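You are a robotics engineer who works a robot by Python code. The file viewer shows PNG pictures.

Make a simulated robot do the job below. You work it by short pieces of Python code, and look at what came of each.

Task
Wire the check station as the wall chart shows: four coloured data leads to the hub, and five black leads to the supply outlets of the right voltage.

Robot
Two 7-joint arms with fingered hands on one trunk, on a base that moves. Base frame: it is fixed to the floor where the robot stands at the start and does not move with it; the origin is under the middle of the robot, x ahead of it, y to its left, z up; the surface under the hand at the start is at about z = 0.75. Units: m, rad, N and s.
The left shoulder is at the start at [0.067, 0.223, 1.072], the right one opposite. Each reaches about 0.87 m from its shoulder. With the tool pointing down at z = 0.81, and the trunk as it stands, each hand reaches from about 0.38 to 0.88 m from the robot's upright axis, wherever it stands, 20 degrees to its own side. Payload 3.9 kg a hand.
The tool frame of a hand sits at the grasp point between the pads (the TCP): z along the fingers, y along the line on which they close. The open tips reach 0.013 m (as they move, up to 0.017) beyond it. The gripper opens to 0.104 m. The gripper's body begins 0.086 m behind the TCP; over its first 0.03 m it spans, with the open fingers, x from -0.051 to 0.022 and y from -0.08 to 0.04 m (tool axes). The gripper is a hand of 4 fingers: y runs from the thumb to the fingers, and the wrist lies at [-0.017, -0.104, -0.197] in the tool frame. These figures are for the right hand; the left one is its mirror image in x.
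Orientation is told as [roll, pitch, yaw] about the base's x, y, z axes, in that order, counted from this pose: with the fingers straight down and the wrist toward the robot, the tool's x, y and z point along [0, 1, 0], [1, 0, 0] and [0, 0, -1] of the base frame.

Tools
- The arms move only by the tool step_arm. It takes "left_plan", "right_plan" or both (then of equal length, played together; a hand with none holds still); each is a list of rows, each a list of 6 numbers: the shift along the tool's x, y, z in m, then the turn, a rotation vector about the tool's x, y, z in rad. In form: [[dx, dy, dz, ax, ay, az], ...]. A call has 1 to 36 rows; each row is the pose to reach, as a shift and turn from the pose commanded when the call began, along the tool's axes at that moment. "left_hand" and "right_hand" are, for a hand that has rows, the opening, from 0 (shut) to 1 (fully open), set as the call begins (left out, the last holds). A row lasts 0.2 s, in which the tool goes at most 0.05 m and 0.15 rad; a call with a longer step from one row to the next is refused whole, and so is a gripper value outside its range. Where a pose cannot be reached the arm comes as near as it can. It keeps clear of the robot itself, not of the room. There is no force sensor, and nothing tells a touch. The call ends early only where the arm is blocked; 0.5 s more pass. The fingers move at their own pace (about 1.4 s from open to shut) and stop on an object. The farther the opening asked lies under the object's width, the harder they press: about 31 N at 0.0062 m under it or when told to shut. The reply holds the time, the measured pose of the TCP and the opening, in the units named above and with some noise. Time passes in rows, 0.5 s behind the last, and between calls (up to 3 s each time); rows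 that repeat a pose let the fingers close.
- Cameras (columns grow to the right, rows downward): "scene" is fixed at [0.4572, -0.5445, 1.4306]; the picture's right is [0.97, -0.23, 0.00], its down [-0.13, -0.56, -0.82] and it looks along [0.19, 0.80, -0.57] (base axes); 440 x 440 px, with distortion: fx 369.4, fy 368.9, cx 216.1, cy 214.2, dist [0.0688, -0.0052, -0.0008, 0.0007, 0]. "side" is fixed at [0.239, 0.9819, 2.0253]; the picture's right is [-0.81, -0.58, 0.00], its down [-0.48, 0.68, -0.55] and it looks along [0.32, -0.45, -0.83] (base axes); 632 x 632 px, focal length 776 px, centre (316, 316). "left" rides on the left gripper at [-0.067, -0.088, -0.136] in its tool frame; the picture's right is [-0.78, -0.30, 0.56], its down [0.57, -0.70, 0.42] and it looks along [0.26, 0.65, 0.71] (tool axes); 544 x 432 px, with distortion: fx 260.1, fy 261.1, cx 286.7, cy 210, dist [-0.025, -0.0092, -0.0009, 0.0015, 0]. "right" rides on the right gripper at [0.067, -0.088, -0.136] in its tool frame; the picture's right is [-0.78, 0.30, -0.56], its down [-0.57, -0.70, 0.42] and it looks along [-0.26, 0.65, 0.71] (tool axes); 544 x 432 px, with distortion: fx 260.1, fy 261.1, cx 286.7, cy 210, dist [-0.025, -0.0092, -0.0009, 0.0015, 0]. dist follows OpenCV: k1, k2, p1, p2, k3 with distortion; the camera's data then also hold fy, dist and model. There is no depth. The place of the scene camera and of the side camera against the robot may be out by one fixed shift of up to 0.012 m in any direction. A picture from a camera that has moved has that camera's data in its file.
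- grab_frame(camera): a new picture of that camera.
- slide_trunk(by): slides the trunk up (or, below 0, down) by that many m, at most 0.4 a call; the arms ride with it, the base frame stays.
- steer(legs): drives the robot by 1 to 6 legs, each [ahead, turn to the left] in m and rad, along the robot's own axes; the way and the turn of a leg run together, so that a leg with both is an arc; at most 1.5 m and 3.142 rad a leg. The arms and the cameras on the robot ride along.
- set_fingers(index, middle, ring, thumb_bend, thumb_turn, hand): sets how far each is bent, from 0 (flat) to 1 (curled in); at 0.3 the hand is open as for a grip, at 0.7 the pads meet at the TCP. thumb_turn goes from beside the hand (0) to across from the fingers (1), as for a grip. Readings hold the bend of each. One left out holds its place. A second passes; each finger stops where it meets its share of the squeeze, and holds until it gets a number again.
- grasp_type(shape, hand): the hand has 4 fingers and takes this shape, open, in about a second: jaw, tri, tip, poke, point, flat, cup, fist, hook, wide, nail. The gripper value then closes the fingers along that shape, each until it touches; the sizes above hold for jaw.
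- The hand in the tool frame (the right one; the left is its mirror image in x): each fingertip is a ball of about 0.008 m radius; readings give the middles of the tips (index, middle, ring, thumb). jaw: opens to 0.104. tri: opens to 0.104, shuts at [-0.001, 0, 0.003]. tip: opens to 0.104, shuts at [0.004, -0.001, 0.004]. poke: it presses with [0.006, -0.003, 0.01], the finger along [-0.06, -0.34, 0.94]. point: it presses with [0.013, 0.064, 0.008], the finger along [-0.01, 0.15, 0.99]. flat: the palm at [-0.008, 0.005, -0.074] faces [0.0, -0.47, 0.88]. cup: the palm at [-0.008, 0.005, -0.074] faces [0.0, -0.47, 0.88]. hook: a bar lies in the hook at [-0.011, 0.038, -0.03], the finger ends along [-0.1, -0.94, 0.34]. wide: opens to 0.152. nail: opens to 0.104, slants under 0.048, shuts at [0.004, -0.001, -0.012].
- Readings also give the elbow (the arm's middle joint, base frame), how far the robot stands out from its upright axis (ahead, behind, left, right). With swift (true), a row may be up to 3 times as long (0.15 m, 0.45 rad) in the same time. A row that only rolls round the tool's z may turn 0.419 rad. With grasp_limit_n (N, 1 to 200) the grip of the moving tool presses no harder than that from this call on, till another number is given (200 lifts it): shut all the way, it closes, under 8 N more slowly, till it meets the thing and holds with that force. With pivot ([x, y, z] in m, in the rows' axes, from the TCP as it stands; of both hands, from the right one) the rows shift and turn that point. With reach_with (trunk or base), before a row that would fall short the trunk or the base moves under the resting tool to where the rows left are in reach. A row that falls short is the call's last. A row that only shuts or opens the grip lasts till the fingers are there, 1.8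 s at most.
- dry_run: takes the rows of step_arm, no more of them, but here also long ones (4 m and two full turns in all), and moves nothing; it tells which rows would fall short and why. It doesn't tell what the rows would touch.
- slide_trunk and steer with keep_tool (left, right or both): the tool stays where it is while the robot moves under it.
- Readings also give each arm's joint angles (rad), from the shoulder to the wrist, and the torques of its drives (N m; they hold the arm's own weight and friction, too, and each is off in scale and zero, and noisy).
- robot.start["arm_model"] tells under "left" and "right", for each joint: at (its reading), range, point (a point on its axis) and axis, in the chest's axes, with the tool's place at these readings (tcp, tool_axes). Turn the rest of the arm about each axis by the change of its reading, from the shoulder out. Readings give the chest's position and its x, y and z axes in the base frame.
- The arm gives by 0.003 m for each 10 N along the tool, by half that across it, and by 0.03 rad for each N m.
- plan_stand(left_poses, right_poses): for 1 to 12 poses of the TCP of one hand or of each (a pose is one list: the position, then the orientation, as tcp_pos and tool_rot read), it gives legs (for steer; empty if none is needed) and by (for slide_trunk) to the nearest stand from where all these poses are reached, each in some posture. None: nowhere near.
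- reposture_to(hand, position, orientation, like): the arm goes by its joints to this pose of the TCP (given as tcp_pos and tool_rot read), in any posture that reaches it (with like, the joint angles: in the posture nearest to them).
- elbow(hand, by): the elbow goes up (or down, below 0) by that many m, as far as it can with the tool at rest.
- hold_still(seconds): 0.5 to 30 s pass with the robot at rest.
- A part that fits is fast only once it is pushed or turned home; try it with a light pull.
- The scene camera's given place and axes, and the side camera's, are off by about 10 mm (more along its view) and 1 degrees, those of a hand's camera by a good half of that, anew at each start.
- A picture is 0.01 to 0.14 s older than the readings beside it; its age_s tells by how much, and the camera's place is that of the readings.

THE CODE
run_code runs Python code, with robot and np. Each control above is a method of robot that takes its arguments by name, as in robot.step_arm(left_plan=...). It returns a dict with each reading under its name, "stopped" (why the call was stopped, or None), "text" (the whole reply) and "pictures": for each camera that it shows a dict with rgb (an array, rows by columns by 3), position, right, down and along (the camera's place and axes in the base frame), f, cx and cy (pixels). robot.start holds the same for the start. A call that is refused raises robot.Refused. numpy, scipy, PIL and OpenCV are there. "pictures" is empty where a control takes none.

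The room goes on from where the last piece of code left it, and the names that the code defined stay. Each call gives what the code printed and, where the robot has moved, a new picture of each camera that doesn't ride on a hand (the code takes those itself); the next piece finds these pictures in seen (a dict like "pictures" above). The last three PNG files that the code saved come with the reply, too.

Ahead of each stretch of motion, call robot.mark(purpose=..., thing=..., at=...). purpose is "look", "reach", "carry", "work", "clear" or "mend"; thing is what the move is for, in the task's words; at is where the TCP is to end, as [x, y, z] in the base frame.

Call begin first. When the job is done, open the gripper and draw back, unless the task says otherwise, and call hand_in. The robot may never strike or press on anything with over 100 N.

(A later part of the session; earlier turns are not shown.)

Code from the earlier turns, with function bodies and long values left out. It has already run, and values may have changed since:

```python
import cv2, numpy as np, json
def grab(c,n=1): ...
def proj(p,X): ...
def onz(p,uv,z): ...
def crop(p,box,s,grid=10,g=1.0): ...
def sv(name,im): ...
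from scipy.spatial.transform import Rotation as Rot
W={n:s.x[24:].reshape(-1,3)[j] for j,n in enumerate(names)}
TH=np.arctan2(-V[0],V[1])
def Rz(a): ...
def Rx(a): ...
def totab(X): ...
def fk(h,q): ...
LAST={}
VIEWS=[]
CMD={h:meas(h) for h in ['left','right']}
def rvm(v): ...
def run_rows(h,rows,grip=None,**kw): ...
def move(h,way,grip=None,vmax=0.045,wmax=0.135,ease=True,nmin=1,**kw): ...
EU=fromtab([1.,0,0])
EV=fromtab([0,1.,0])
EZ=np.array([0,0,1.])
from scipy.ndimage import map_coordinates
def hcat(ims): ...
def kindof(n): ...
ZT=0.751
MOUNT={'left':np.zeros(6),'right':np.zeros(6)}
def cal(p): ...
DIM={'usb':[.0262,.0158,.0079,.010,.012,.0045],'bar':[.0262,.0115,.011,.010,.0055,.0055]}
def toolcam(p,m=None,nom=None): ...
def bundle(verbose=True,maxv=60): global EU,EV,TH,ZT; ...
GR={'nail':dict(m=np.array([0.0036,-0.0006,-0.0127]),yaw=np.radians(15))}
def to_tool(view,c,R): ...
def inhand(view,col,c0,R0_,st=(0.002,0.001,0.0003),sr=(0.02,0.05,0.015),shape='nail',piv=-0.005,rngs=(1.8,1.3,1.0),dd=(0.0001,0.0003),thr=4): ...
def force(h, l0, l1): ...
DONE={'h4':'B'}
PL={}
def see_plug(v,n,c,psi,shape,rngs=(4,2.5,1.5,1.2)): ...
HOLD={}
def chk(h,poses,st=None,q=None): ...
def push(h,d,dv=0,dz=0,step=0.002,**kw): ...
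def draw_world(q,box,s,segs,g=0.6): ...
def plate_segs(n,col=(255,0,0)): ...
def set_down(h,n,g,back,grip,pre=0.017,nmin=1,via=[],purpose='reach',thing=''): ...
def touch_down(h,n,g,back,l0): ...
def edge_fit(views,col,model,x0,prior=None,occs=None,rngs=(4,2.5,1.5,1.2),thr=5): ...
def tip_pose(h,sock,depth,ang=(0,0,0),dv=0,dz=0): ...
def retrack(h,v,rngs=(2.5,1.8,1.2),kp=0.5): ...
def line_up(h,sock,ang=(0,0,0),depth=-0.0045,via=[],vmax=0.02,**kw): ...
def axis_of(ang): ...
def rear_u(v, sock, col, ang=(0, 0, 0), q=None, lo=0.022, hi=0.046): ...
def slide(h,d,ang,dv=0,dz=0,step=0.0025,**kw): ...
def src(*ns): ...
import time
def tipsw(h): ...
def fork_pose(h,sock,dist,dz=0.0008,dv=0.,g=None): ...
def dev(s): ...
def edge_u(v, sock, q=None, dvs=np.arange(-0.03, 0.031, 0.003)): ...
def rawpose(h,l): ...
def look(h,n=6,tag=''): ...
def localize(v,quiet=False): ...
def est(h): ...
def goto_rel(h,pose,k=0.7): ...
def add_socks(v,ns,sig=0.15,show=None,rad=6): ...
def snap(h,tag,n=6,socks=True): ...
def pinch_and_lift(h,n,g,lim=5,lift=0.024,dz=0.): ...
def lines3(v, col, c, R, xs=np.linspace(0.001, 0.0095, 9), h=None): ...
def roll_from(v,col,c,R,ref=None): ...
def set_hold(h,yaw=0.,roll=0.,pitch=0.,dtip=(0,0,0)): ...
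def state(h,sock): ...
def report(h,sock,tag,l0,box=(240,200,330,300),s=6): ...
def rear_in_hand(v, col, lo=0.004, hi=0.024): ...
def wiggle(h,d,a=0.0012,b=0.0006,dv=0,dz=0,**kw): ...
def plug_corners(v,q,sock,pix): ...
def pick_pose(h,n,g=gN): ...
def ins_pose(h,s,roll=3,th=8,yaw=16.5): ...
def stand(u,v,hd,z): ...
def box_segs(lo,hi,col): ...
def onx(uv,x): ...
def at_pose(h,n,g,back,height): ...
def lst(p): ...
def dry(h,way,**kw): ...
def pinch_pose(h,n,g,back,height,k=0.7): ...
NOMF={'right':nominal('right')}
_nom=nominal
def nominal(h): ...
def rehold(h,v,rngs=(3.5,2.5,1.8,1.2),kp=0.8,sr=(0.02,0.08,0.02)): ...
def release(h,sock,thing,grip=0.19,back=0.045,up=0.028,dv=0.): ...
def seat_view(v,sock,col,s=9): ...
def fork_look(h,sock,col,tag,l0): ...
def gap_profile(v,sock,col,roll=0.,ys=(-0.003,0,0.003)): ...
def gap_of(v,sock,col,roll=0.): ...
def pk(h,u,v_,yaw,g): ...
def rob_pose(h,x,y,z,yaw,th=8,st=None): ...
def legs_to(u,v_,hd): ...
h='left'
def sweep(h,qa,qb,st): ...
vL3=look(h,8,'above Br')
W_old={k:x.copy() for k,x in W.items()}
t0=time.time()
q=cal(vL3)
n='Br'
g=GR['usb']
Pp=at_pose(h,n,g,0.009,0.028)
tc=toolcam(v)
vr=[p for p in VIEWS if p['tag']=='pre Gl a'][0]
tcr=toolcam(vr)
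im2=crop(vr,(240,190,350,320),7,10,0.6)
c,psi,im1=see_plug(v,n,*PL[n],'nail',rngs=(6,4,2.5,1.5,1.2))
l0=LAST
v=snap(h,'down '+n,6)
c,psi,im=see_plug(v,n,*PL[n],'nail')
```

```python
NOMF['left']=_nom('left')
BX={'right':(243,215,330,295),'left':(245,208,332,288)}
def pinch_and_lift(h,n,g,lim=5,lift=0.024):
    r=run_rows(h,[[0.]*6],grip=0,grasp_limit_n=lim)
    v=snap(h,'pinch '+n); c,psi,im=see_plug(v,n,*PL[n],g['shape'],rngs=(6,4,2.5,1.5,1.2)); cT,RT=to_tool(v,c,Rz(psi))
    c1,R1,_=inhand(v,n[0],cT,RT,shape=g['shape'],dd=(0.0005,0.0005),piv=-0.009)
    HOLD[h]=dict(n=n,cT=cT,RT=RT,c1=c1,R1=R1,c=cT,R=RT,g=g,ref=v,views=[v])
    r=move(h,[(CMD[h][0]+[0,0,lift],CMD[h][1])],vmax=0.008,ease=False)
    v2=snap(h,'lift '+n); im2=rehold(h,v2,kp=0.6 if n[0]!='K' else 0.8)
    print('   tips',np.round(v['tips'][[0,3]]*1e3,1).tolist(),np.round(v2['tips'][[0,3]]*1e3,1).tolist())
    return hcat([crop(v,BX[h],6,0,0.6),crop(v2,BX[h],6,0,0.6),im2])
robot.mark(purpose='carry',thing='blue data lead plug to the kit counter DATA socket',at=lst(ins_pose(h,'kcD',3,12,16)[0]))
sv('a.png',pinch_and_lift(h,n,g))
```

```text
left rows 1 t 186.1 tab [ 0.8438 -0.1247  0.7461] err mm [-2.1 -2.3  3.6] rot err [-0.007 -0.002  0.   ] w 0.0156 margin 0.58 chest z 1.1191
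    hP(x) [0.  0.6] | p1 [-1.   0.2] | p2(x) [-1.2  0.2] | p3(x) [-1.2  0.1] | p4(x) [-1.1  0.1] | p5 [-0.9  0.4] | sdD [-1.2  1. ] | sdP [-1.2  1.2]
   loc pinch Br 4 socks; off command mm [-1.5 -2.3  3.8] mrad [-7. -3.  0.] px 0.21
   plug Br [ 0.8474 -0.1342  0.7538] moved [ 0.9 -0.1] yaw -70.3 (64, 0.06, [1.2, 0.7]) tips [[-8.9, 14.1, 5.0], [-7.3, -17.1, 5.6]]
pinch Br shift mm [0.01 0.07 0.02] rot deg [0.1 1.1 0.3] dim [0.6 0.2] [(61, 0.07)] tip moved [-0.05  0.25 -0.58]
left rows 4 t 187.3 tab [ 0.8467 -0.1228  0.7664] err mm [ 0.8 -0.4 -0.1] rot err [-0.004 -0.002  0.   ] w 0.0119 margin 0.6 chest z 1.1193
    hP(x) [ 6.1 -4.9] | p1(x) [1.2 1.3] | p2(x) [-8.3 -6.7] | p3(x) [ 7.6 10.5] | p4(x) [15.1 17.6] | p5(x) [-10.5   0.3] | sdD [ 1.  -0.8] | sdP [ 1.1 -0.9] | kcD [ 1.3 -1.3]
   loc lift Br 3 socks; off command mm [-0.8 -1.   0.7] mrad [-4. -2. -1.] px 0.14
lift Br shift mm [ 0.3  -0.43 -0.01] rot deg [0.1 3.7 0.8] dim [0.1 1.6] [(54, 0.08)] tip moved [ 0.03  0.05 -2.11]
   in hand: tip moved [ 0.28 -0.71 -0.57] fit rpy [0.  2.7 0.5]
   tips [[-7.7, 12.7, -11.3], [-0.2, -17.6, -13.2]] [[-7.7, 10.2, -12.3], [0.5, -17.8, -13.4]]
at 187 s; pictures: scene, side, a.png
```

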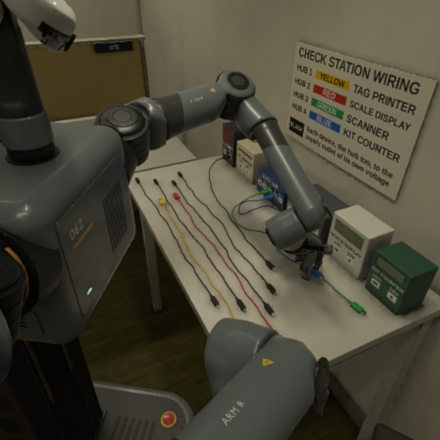

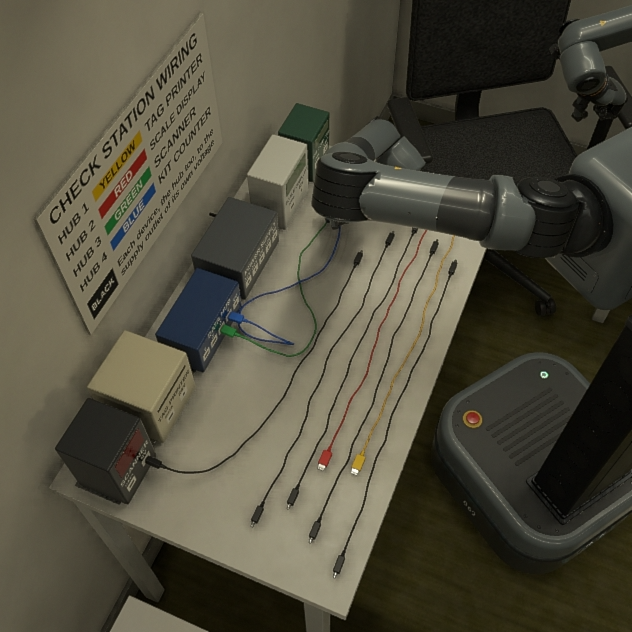

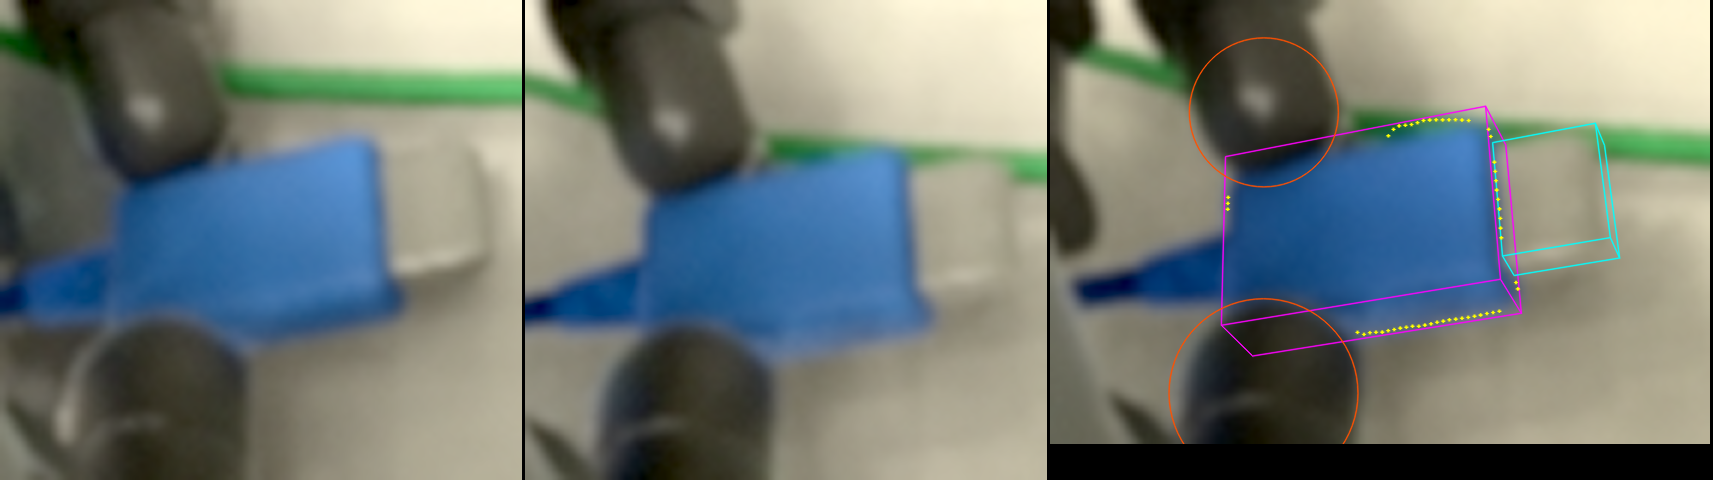

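```python
def rehold(h,v,rngs=(3.5,2.5,1.8,1.2),kp=0.6,sr=(0.02,0.08,0.04)):
    H=HOLD[h]; col=H['n'][0]; dm=DIM[kindof(col)]; L=dm[0]/2+dm[3]; RT=H['RT']; C=toolcam(v)['position']
    c,R,im=inhand(v,col,H['c'],H['R'],shape='nail',dd=(0.0005,0.0005),piv=-0.009,rngs=rngs,sr=sr,st=(0.002,0.002,0.0006))
    # change against the picture taken on the table; what lies along the ray is shared out: at the pinch mostly sideways, at the tip between pitch and yaw
    def split(x,k):
        a=c+R[:,0]*x; e=RT.T@(a-H['c1']-H['R1'][:,0]*x); d=RT.T@(a-C); return e,d/np.linalg.norm(d)
    def along(e,dl,k): return e-dl*(e[1]*dl[1]*k+e[2]*dl[2]*(1-k))/(dl[1]**2*k+dl[2]**2*(1-k))
    ep=along(*split(-0.009,0),0.15); et,dl=split(L,0); er=along(et-ep,dl,kp); er[0]=0
    set_hold(h,yaw=np.degrees(er[1]/(L+0.009)),pitch=np.degrees(-er[2]/(L+0.009)),roll=H.get('roll',0),dtip=ep+er)
    print('   in hand: pinch moved',np.round(ep*1e3,2),'tip turned',np.round(er*1e3,2),'fit rpy',np.round(np.degrees(Rot.from_matrix(H['R1'].T@R).as_euler('xyz')),1)); H['views'].append(v); return im
def midR(Ra,Rb,t=0.5): return Ra@rvm(t*Rot.from_matrix(Ra.T@Rb).as_rotvec())
ANG=(0,0,0); sock='kcD'; l0=LAST
P1=tip_pose(h,sock,-0.05,ANG,dz=0.002); Pm=(0.5*(CMD[h][0]+P1[0])+EZ*0.012-EU*0.012,midR(CMD[h][1],P1[1]))
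print(chk(h,[Pm,P1,tip_pose(h,sock,0.015,ANG)])); dry(h,[Pm,P1,tip_pose(h,sock,0.02,ANG)])
move(h,[Pm,P1],grip=0,grasp_limit_n=14,vmax=0.025,wmax=0.12)
v=snap(h,'pre '+sock); im=rehold(h,v); state(h,sock)
sv('a.png',hcat([im,draw_world(cal(v),(220,150,440,330),5,plate_segs('kcP')+plate_segs('kcD'))]))
```

```text
[0.45, 0.27, 0.23]
dry: every row is in reach | left fingertips at the last pose, as now bent (base frame): [[0.953, -0.004, 0.797], [0.936, -0.03, 0.831], [0.92, -0.043, 0.835], [0.961, -0.033, 0.796]]
left rows 12 t 190.2 tab [ 0.8577 -0.2307  0.7846] err mm [ 0.6 -0.4  0.2] rot err [-0.006 -0.01  -0.003] w 0.0104 margin 0.14 chest z 1.1194
    sdP(x) [ 0.5 -0. ] | kcD(x) [ 1.6 -0.8] | kcP [2.5 0.1]
   loc pre kcD 1 socks; off command mm [-1.4 -0.1  0.5] mrad [-4. -9. -3.] px 0.22
pre kcD shift mm [-0.05 -1.31 -0.04] rot deg [-0.   0.1  1.4] dim [-0. -0.] [(60, 0.05)] tip moved [-0.06 -0.54 -0.08]
   in hand: pinch moved [ 0.23 -1.34 -0.13] tip turned [ 0.   -0.09 -0.07] fit rpy [-0.1  0.  -0.2]
   tip depth -51.6 lat -0.90 up 3.17 rpy [-0.3 -1.4  0.9]
at 190 s; pictures: scene, side, a.png
```

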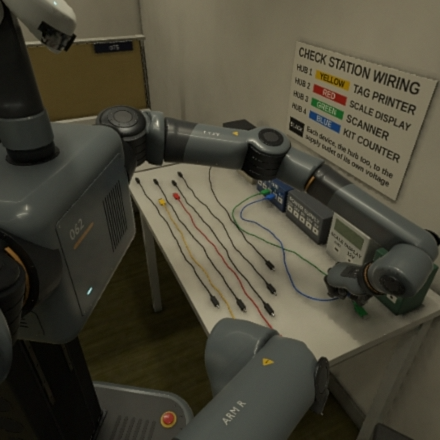

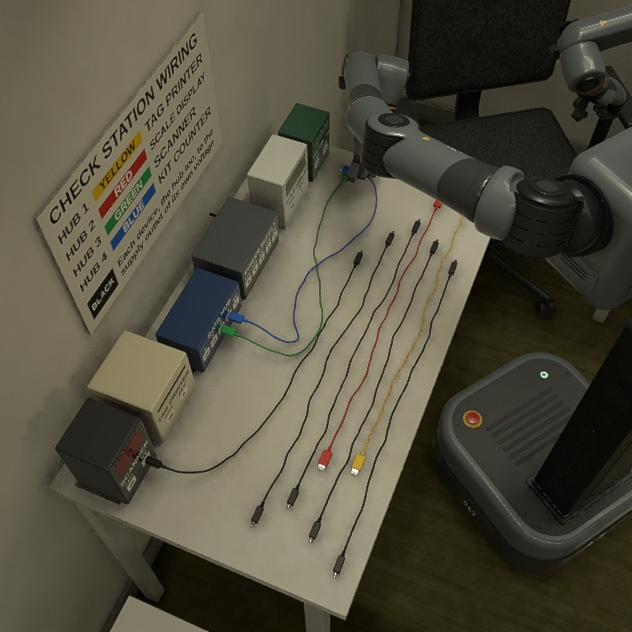

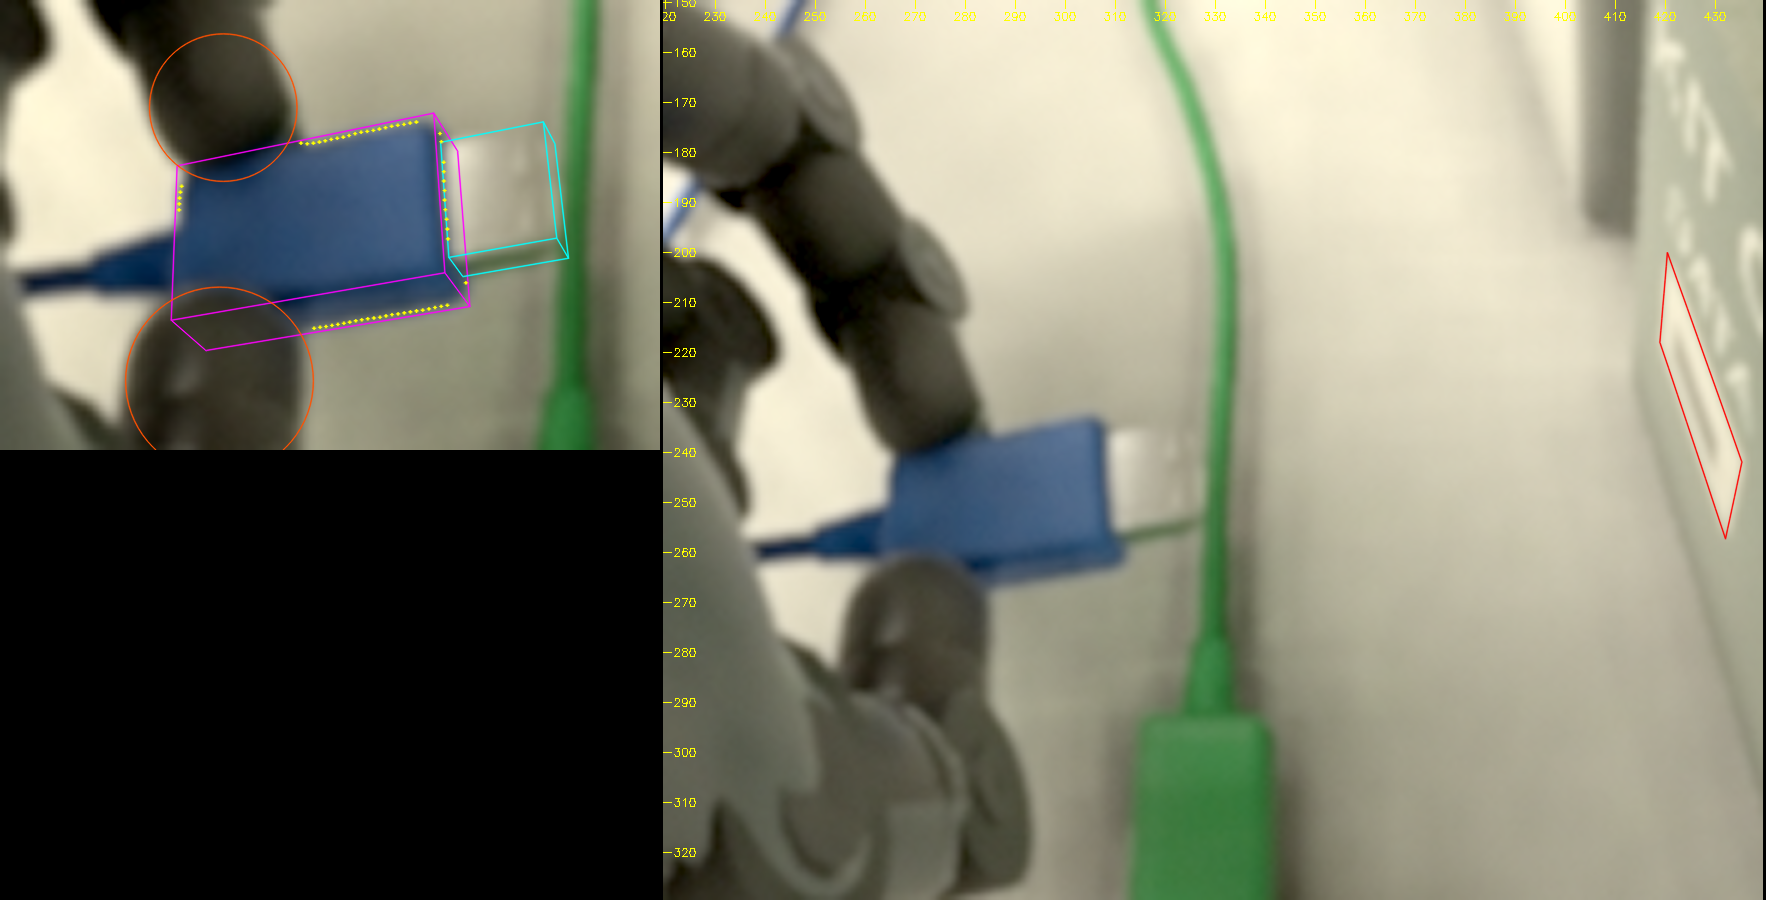

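```python
def arm_pts(h):
    p,R,ax,pt=fk(h,np.array(LAST[h+'_joint angles'])); A=np.array(LAST['chest axes']).T
    print('   elbow, wrist',np.round([totab(np.array(LAST['chest position'])+A@pt[i]) for i in (3,5,6)],3).tolist(),LAST[h+'_joint angles'])
arm_pts(h)
def go_in(h,sock,ANG,thing,first=0.006):
    move(h,[goto_rel(h,tip_pose(h,sock,-0.004,ANG),0.6)],vmax=0.02)
    v=snap(h,'at '+sock,4,socks=False); e=state(h,sock); l0=LAST; arm_pts(h)
    robot.mark(purpose='work',thing=thing,at=lst(CMD[h][0]+EU*0.016))
    p0,Ra=CMD[h]; a=p0+EU*0.003-0.6*(EV*e[1]+EZ*e[2])
    move(h,[(a,Ra),(a+EU*(first-0.003-e[0]),Ra)],vmax=0.0025,ease=False)
    v1,im1=report(h,sock,'in '+sock,l0,box=BX[h])
    return l0,v,v1,hcat([crop(v,BX[h],6,10,0.6),im1])
l0,v,v1,im=go_in(h,sock,ANG,'blue data lead plug: push into the kit counter DATA socket',first=0.005)
sv('a.png',im)
```

```text
elbow, wrist [[0.727, -0.041, 1.09], [0.829, -0.347, 0.974], [0.829, -0.313, 0.931]] [1.346, 0.579, -1.518, 0.88, -1.735, 1.871, -0.009]
left rows 4 t 191.4 tab [ 0.9028 -0.2283  0.7849] err mm [-1.1  0.6  2.6] rot err [-0.003 -0.003 -0.001] w 0.0104 margin 0.17 chest z 1.1194
   loc at kcD 0 socks; off command mm [0.1 0.2 1.5] mrad [-3. -3. -3.] px 
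   tip depth -3.1 lat 0.21 up 1.13 rpy [-0.   0.1 -0.1]
   elbow, wrist [[0.715, -0.066, 1.085], [0.878, -0.345, 0.972], [0.878, -0.311, 0.929]] [1.36, 0.483, -1.536, 0.588, -1.765, 1.841, -0.236]
left rows 4 t 192.7 tab [ 0.9091 -0.2313  0.7827] err mm [-2.9 -2.3  1.1] rot err [-0.003 -0.005 -0.003] w 0.0105 margin 0.17 chest z 1.1194
   loc in kcD 0 socks; off command mm [-2.3 -1.4  1.1] mrad [-4. -4. -3.] px 
   F [-2.3  0.3 -0.3] tips tool [[-7.8, 10.8, -10.6], [0.2, -17.1, -12.6]]
   tip depth 2.6 lat -1.53 up 0.06 rpy [-0.1  0.1 -0.1]
at 193 s; pictures: scene, side, a.png
```

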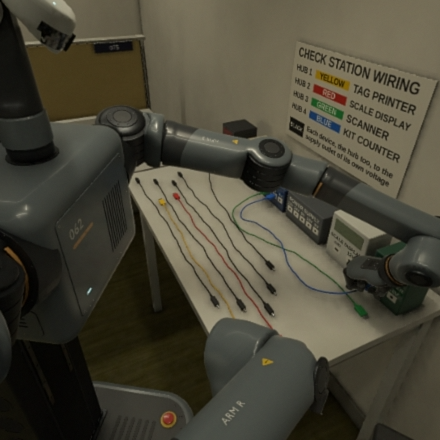

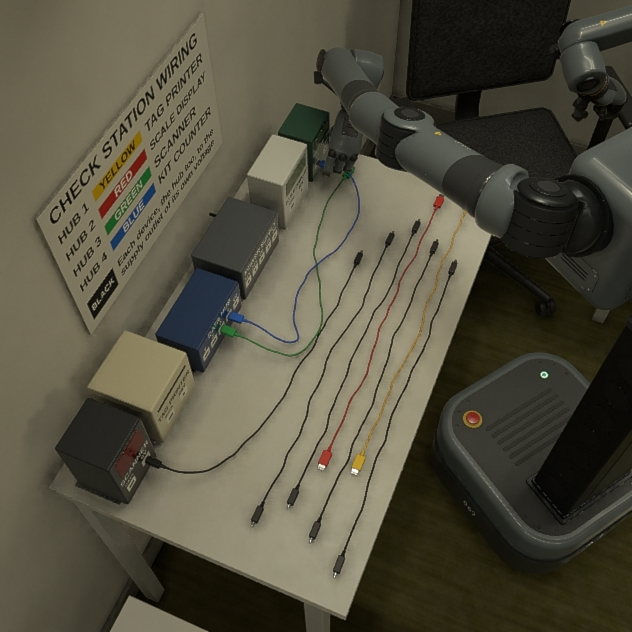

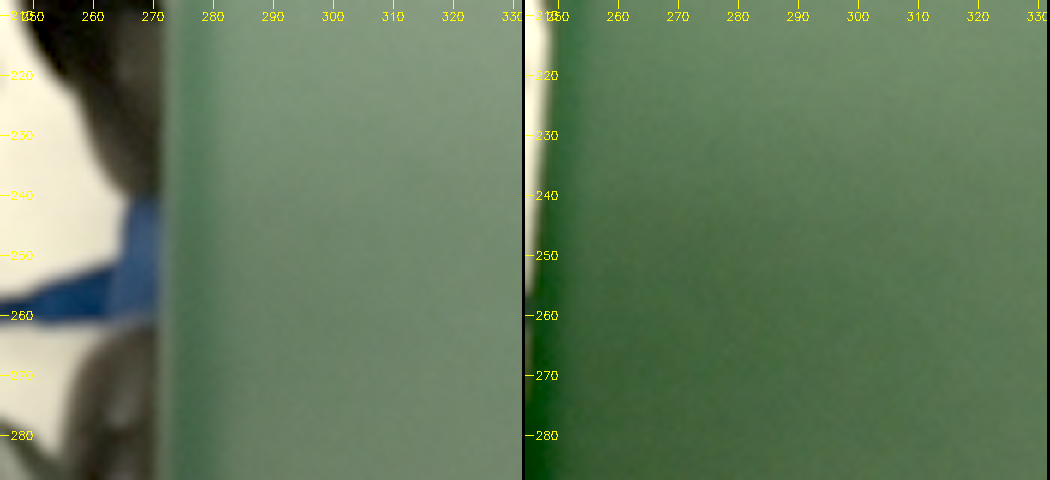

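```python
def fixed_views(sock,col,gap,half=(22,16),s=20,n=10):
    ims=[]
    for cam in ('scene','side'):
        p=grab(cam,n); q=cal(dict(p,cam=cam,hand=None)); u_=proj(q,W[sock]-EU*0.015)[0].astype(int); box=(max(0,u_[0]-half[0]),u_[1]-half[1],u_[0]+half[0],u_[1]+half[1])
        ims.append(np.vstack([crop(q,box,s,10,0.6),draw_world(q,box,s,plate_segs(sock)+box_segs3(sock,gap,kindof(col)))]))
    return hcat(ims)
def box_segs3(sock,gap,kind,col=(255,255,0)):
    dm=DIM[kind]; P=[W[sock]-EU*(gap+a*dm[0])+EV*b*dm[1]/2+EZ*c_*dm[2]/2 for a in (0,1) for b in (-1,1) for c_ in (-1,1)]
    return [(P[i],P[j],col) for i in range(8) for j in range(i) if bin(i^j).count('1')==1]
sv('a.png',fixed_views(sock,'B',0.0075))
```

```text
at 193 s; pictures: a.png
```

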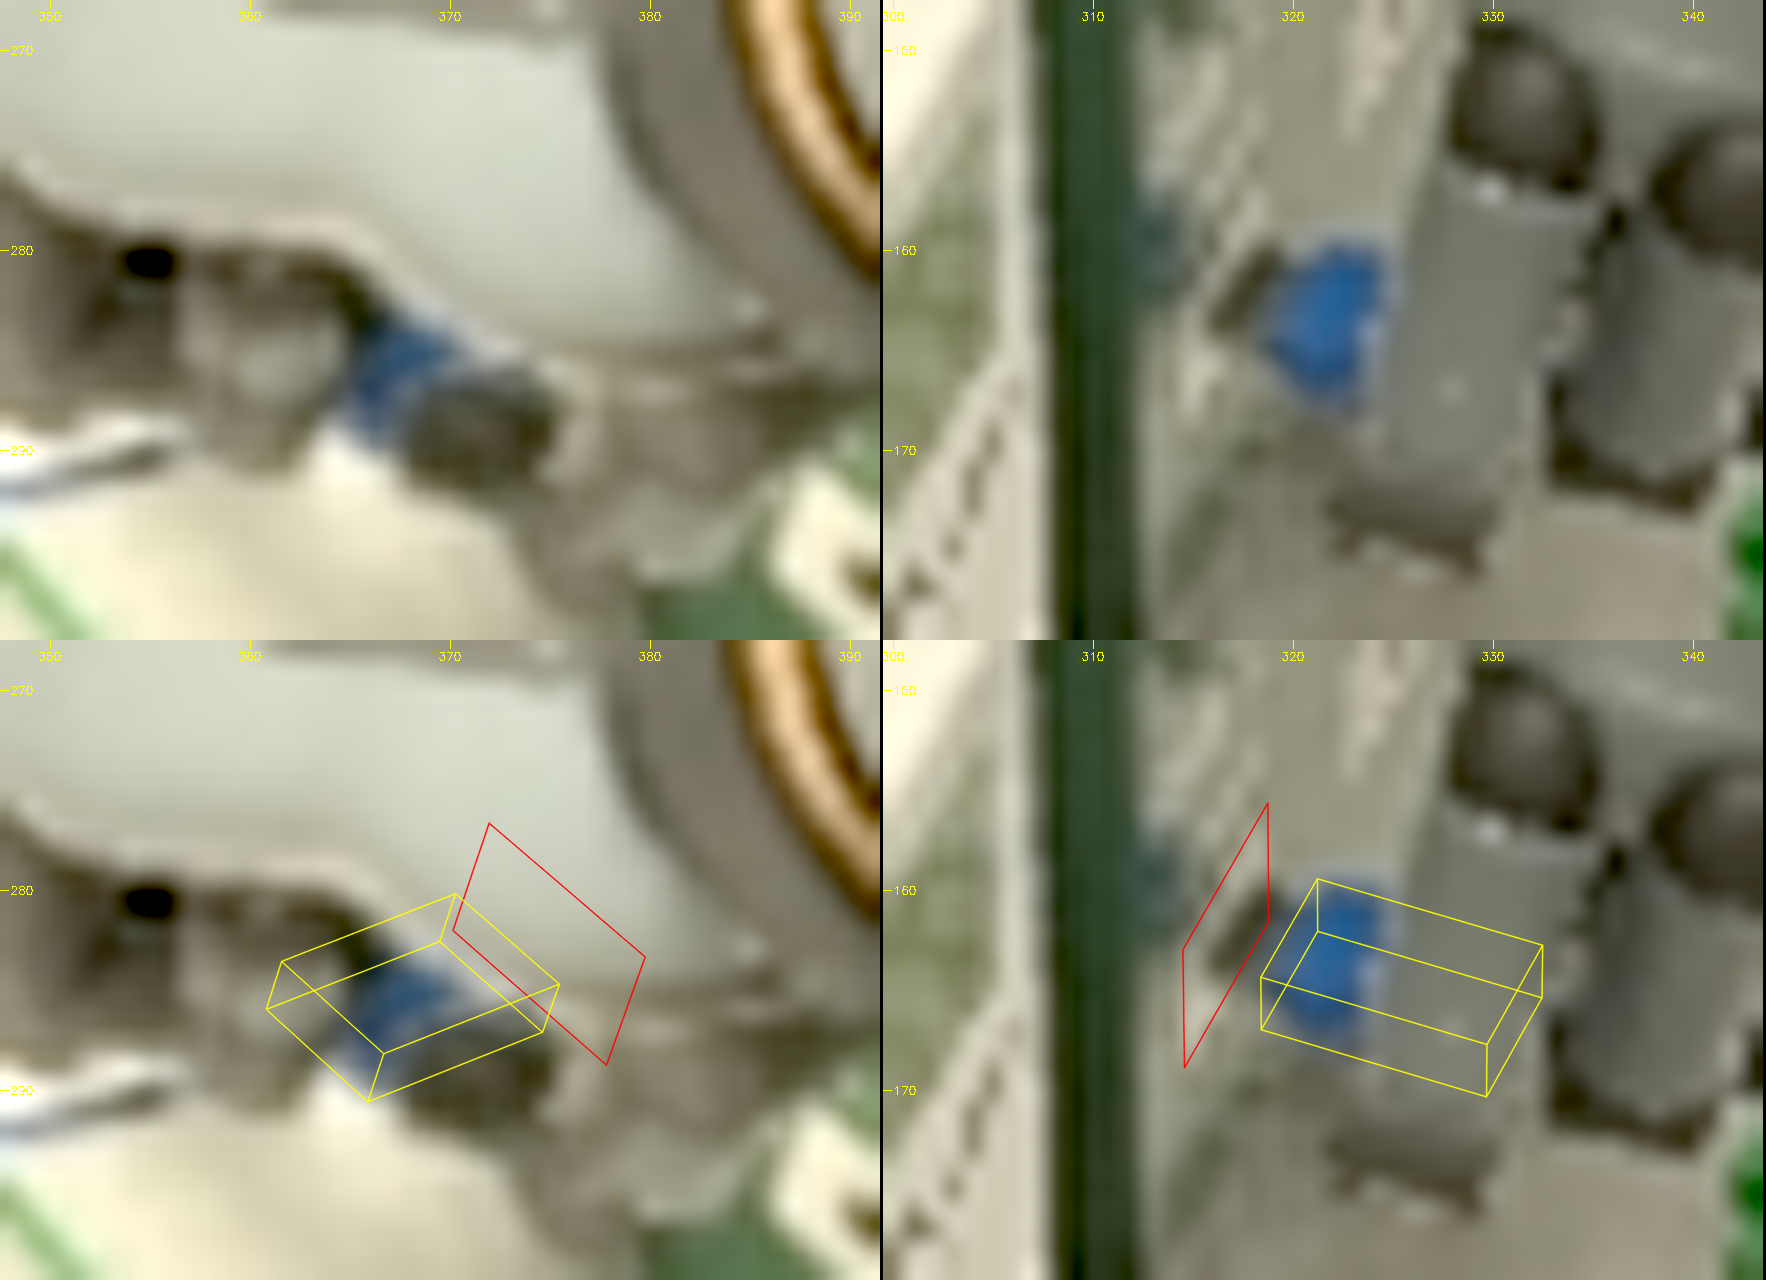

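```python
def side_front(sock,col,n=8,cam='side'):
    p=grab(cam,n); q=cal(dict(p,cam=cam,hand=None)); dm=DIM[kindof(col)]; gs=np.arange(-0.006,0.02,0.0002); f=p['flt']
    F={'B':f[...,2]-f[...,0],'G':f[...,1]-f[...,0],'R':f[...,0]-f[...,1],'Y':f[...,0]-f[...,2],'K':-f.mean(2)}[col]
    P=np.mean([map_coordinates(F,proj(q,W[sock]+EV*y+EZ*dm[2]*0.3-EU*gs[:,None]).T[::-1],order=3) for y in np.array([-0.25,0,0.25])*dm[1]],0)
    d=np.convolve(np.gradient(P),np.hanning(13),'same'); u_=proj(q,W[sock]-EU*0.012)[0].astype(int)
    return round(float(gs[d.argmax()]*1e3),1),crop(q,(max(0,u_[0]-12),u_[1]-10,u_[0]+12,u_[1]+10),14,0,0.6)
def push_in(h,sock,col,l0,steps=(0.004,0.004,0.004),dv=0.,dz=0.,firm=True):
    ims=[]
    for k,d in enumerate(steps):
        push(h,d,dv=dv if k==0 else 0,dz=dz if k==0 else 0,step=0.002,**(dict(grip=0,grasp_limit_n=30) if k==0 and firm else {}))
        v1,_=report(h,sock,'in '+sock,l0); s_,im=side_front(sock,col); print('   side gap',s_); ims.append(im)
    return ims
s_,im0=side_front(sock,'B'); print(s_)
sv('a.png',hcat([im0]+push_in(h,sock,'B',l0,dv=0.001)))
```

```text
8.0
left rows 3 t 193.5 tab [ 0.9134 -0.2295  0.7812] err mm [-2.6 -1.5 -0.4] rot err [-0.003 -0.003 -0.003] w 0.0094 margin 0.18 chest z 1.1181
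   loc in kcD 0 socks; off command mm [-3.5 -1.4 -0.4] mrad [-4. -3. -3.] px 
   F [-5.1 -0.4  0.3] tips tool [[-7.8, 10.8, -10.6], [1.7, -15.5, -12.6]]
   tip depth 5.5 lat -0.46 up -1.45 rpy [-0.1  0.1 -0.1]
   side gap 5.6
left rows 2 t 194.2 tab [ 0.915  -0.2307  0.7824] err mm [-4.9 -2.7  0.8] rot err [-0.003 -0.003 -0.003] w 0.009 margin 0.18 chest z 1.1181
   loc in kcD 0 socks; off command mm [-5.1 -2.2  0.2] mrad [-5. -3. -4.] px 
   F [-8.1  0.2  0.1] tips tool [[-7.8, 10.8, -10.6], [2.9, -15.1, -12.6]]
   tip depth 7.8 lat -1.29 up -0.85 rpy [-0.1  0.1 -0.1]
   side gap 4.4
left rows 2 t 194.9 tab [ 0.9191 -0.2304  0.7831] err mm [-4.8 -2.3  1.5] rot err [-0.003 -0.003 -0.003] w 0.0088 margin 0.19 chest z 1.1181
   loc in kcD 0 socks; off command mm [-4.6 -1.9  1. ] mrad [-3. -3. -3.] px 
   F [-7.5 -0.6  0.8] tips tool [[-7.8, 10.8, -10.6], [2.8, -15.2, -12.9]]
   tip depth 12.3 lat -0.98 up -0.02 rpy [-0.   0.1 -0.1]
   side gap 1.4
at 195 s; pictures: scene, side, a.png
```

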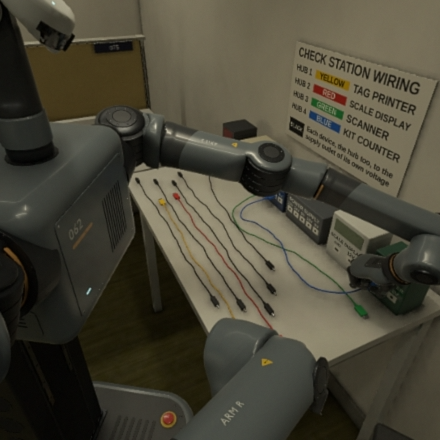

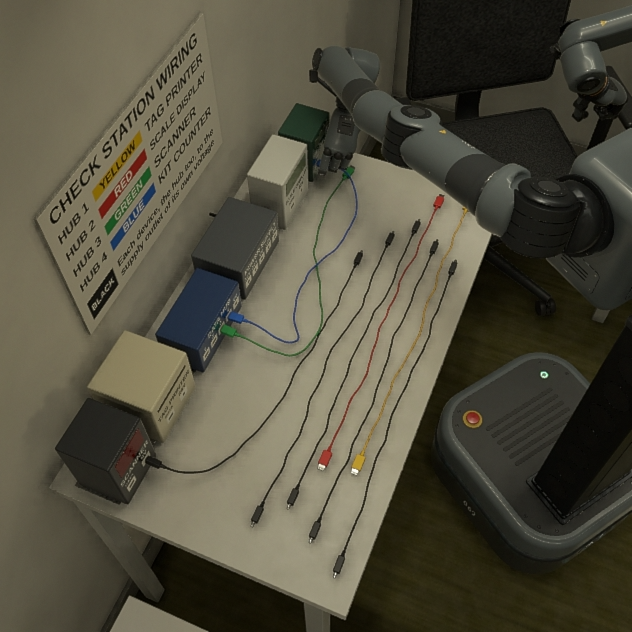

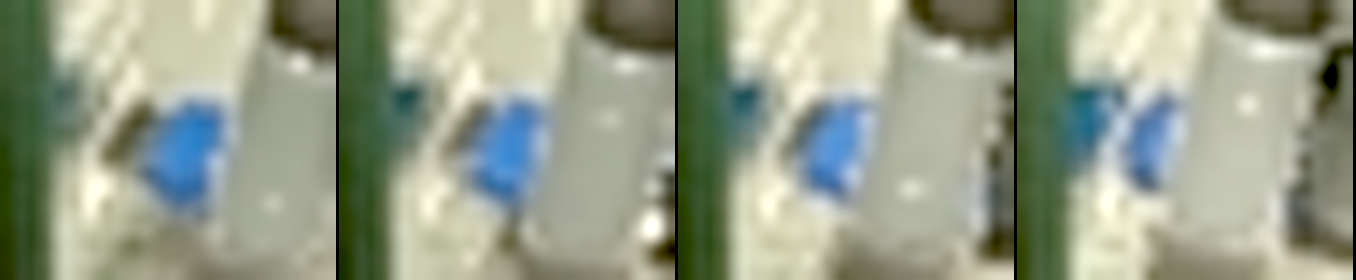

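```python
ims=push_in(h,sock,'B',l0,steps=(0.0035,),firm=False)
push(h,-0.0115,dv=-0.0005,step=0.004); v1,im1=report(h,sock,'pull '+sock,l0); print(side_front(sock,'B')[0])
DONE[sock]='B'
v=release(h,sock,'blue data lead plug in the kit counter DATA socket',grip=0.235,back=0.052,up=0.032); gap_of(v,sock,'B')
sv('a.png',seat_view(v,sock,'B'))
```

```text
left rows 2 t 195.6 tab [ 0.922  -0.2307  0.783 ] err mm [-5.4 -2.7  1.4] rot err [-0.004 -0.001 -0.004] w 0.0078 margin 0.19 chest z 1.1194
   loc in kcD 0 socks; off command mm [-6.1 -2.2  1.1] mrad [-4. -2. -5.] px 
   F [-11.9  -0.3  -0.3] tips tool [[-7.8, 10.8, -10.6], [2.8, -15.2, -12.9]]
   tip depth 14.3 lat -1.37 up 0.01 rpy [-0.1  0.2 -0.2]
   side gap 0.2
left rows 3 t 196.5 tab [ 0.9168 -0.2303  0.7822] err mm [ 0.8 -1.8  0.6] rot err [-0.007 -0.008 -0.006] w 0.0076 margin 0.19 chest z 1.1202
   loc pull kcD 0 socks; off command mm [ 1.2 -2.1  0.7] mrad [-7. -7. -6.] px 
   F [ 2.9 -2.8  0.1] tips tool [[-7.9, 9.8, -11.2], [0.4, -15.7, -11.1]]
   tip depth 10.1 lat -1.73 up -0.16 rpy [-0.2 -0.1 -0.2]
1.6
left rows 1 t 198.2 tab [ 0.9162 -0.2294  0.7838] err mm [ 0.2 -0.8  2.2] rot err [-0.004 -0.005 -0.002] w 0.0254 margin 0.18 chest z 1.1189
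left rows 5 t 199.7 tab [ 0.8643 -0.2294  0.8129] err mm [ 0.4 -0.8 -0.7] rot err [-0.005 -0.006 -0.002] w 0.0251 margin 0.09 chest z 1.1189
   loc after kcD 0 socks; off command mm [-1.1 -1.   0.3] mrad [-5. -6. -3.] px 
   kcD front 1.4 rear 28.2
at 200 s; pictures: scene, side, a.png
```

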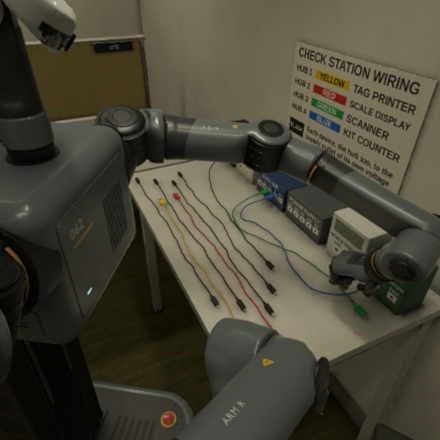

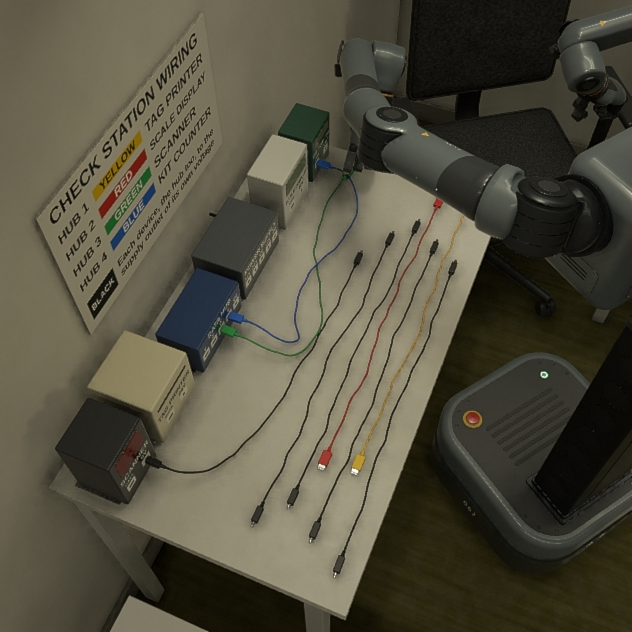

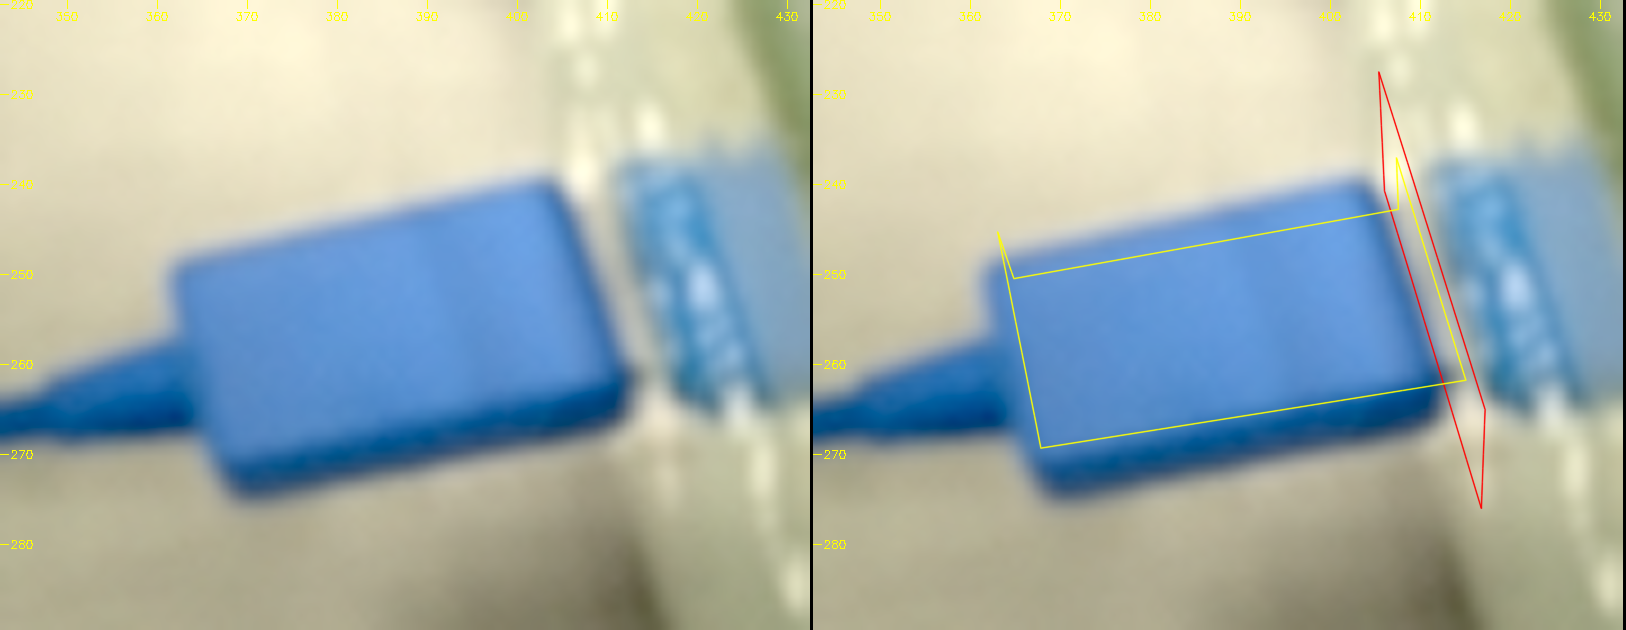

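```python
def mirror_gap(v,sock,col,roll=0.):
    # plug front against its mirror image in the glossy face; free of the camera's position error
    q=cal(v); dm=DIM[kindof(col)]; gs=np.arange(-0.008,0.012,0.0001); f=v['flt']; Rp=Rz(TH)@Rx(np.radians(roll))
    F={'B':np.log(f[...,2]+5)-np.log(f[...,0]+5),'G':np.log(f[...,1]+5)-np.log(f[...,0]+5),'R':np.log(f[...,0]+5)-np.log(f[...,1]+5),'Y':np.log(f[...,0]+5)-np.log(f[...,2]+5),'K':-f.mean(2)/100}[col]
    P=np.mean([map_coordinates(F,proj(q,W[sock]+Rp[:,1]*y+Rp[:,2]*dm[2]/2-EU*gs[:,None]).T[::-1],order=3) for y in np.linspace(-0.35,0.35,9)*dm[1]],0); d=np.gradient(P)
    i=np.argmax(np.where((gs>-0.001)&(gs<0.009),d,-9)); j=np.argmin(np.where((gs<gs[i]-0.0004)&(gs>-gs[i]-0.0025),d,9)); c_=q['position']-W[sock]; t=-(c_@EU)/c_[2]
    print('   %s: front %.1f mirror %.1f view %.1f deg -> gap %.2f'%(sock,gs[i]*1e3,gs[j]*1e3,np.degrees(np.arctan(t)),(gs[i]-gs[j]-t*(0.009-dm[2]/2))/2*1e3))
for tag,s_,c_,rl in (('after blue','h4','B',0),('after h3','h4','B',0),('after h3','h3','G',0),('pre h3 a','h4','B',0),('after scP','scP','K',14),('after scP 2','scP','K',14),('after kcD','kcD','B',0)):
    print(tag,end=''); mirror_gap([p for p in VIEWS if p['tag']==tag][-1],s_,c_,rl)
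gf=dict(GR['fork'],th=np.radians(30),yaw=np.radians(24),roll=np.radians(2))
P2=goto_rel(h,fork_pose(h,sock,0.041,0.0005,-0.0005,g=gf),0.6); print(chk(h,[P2]))
```

```text
after blue   h4: front 0.5 mirror -1.2 view 4.5 deg -> gap 0.66
after h3   h4: front 0.8 mirror -1.6 view 4.0 deg -> gap 1.03
after h3   h3: front 1.0 mirror -1.2 view 4.0 deg -> gap 0.93
pre h3 a   h4: front 0.8 mirror -1.2 view 8.7 deg -> gap 0.62
after scP   scP: front 1.6 mirror -0.0 view 6.0 deg -> gap 0.62
after scP 2   scP: front 1.3 mirror -0.5 view 9.8 deg -> gap 0.60
after kcD   kcD: front 1.7 mirror -1.3 view 6.2 deg -> gap 1.23
[0.38]
at 200 s; pictures: none, as the robot has not moved
```

```python
robot.mark(purpose='work',thing='blue data lead plug: press home in the kit counter',at=lst(P2[0]+EU*0.008))
move(h,[(P2[0]+EZ*0.014-EU*0.004,P2[1]),P2],grip=0.12,vmax=0.015); l0=LAST
push(h,0.0125,step=0.003,grip=0.055,grasp_limit_n=20); v,i0=fork_look(h,sock,'B','fork kcD',l0); mirror_gap(v,sock,'B'); ims=[i0]
push(h,0.002,step=0.003); v,i0=fork_look(h,sock,'B','fork kcD',l0); mirror_gap(v,sock,'B'); ims+=[i0]
p0,Ra=CMD[h]; robot.mark(purpose='clear',thing='blue data lead plug in the kit counter',at=lst(p0-EU*0.03+EZ*0.025))
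move(h,[(p0-EU*0.012,Ra)],vmax=0.008); v,i0=fork_look(h,sock,'B','fork kcD',l0); mirror_gap(v,sock,'B'); ims+=[i0]
move(h,[(p0-EU*0.018+EZ*0.004,Ra),(p0-EU*0.028+EZ*0.025,Ra)],grip=0.235,vmax=0.015)
v=snap(h,'after kcD 2'); mirror_gap(v,sock,'B')
sv('a.png',hcat(ims)); sv('b.png',crop(v,(150,100,450,432),4,20,0.6))
```

```text
left rows 6 t 201.4 tab [ 0.9025 -0.2322  0.7786] err mm [-0.5 -0.6  1.1] rot err [-0.004 -0.004  0.001] w 0.0131 margin 0.27 chest z 1.1189
left rows 5 t 202.8 tab [ 0.9075 -0.2325  0.7783] err mm [-7.9 -1.   0.8] rot err [-0.004 -0.001  0.001] w 0.0052 margin 0.28 chest z 1.1186
   loc fork kcD 0 socks; off command mm [-7.8 -0.7  0.8] mrad [-4. -2.  2.] px 
   F [-10.4   1.1  -0. ] [[-36.6, 8.2, 2.7], [-37.6, -9.6, 2.2]]
   kcD: front 0.7 mirror -1.5 view 4.9 deg -> gap 0.89
left rows 1 t 203.5 tab [ 0.9085 -0.2331  0.7799] err mm [-9.  -1.6  2.4] rot err [-0.004 -0.001  0.   ] w 0.0067 margin 0.28 chest z 1.1185
   loc fork kcD 0 socks; off command mm [-9.2 -1.6  1.9] mrad [-4. -2.  1.] px 
   F [-13.6   0.4   0.5] [[-36.3, 9.4, 2.9], [-35.7, -11.5, 3.9]]
   kcD: front 0.4 mirror -1.8 view 4.6 deg -> gap 0.90
left rows 3 t 204.6 tab [ 0.9056 -0.2322  0.7796] err mm [ 0.1 -0.7  2.1] rot err [-0.005 -0.004  0.002] w 0.0034 margin 0.28 chest z 1.1194
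   loc fork kcD 0 socks; off command mm [-0.3 -0.4  2.1] mrad [-5. -4.  2.] px 
   F [ 0.6  0.8 -0.7] [[-38.3, 9.4, 2.8], [-38.5, -10.3, 4.0]]
   kcD: front 0.2 mirror -1.7 view 6.0 deg -> gap 0.69
left rows 4 t 205.9 tab [ 0.8883 -0.232   0.8034] err mm [-1.2 -0.5  0.9] rot err [-0.007 -0.005  0.002] w 0.0249 margin 0.22 chest z 1.1194
    sdD(x) [0.6 0.6] | sdP(x) [0.8 0.1] | kcP [2.  0.6]
   loc after kcD 2 1 socks; off command mm [-1.3 -0.1  1.1] mrad [-6. -4.  1.] px 0.05
   kcD: front 1.0 mirror -1.2 view 10.9 deg -> gap 0.62
at 206 s; pictures: scene, side, a.png, b.png
```

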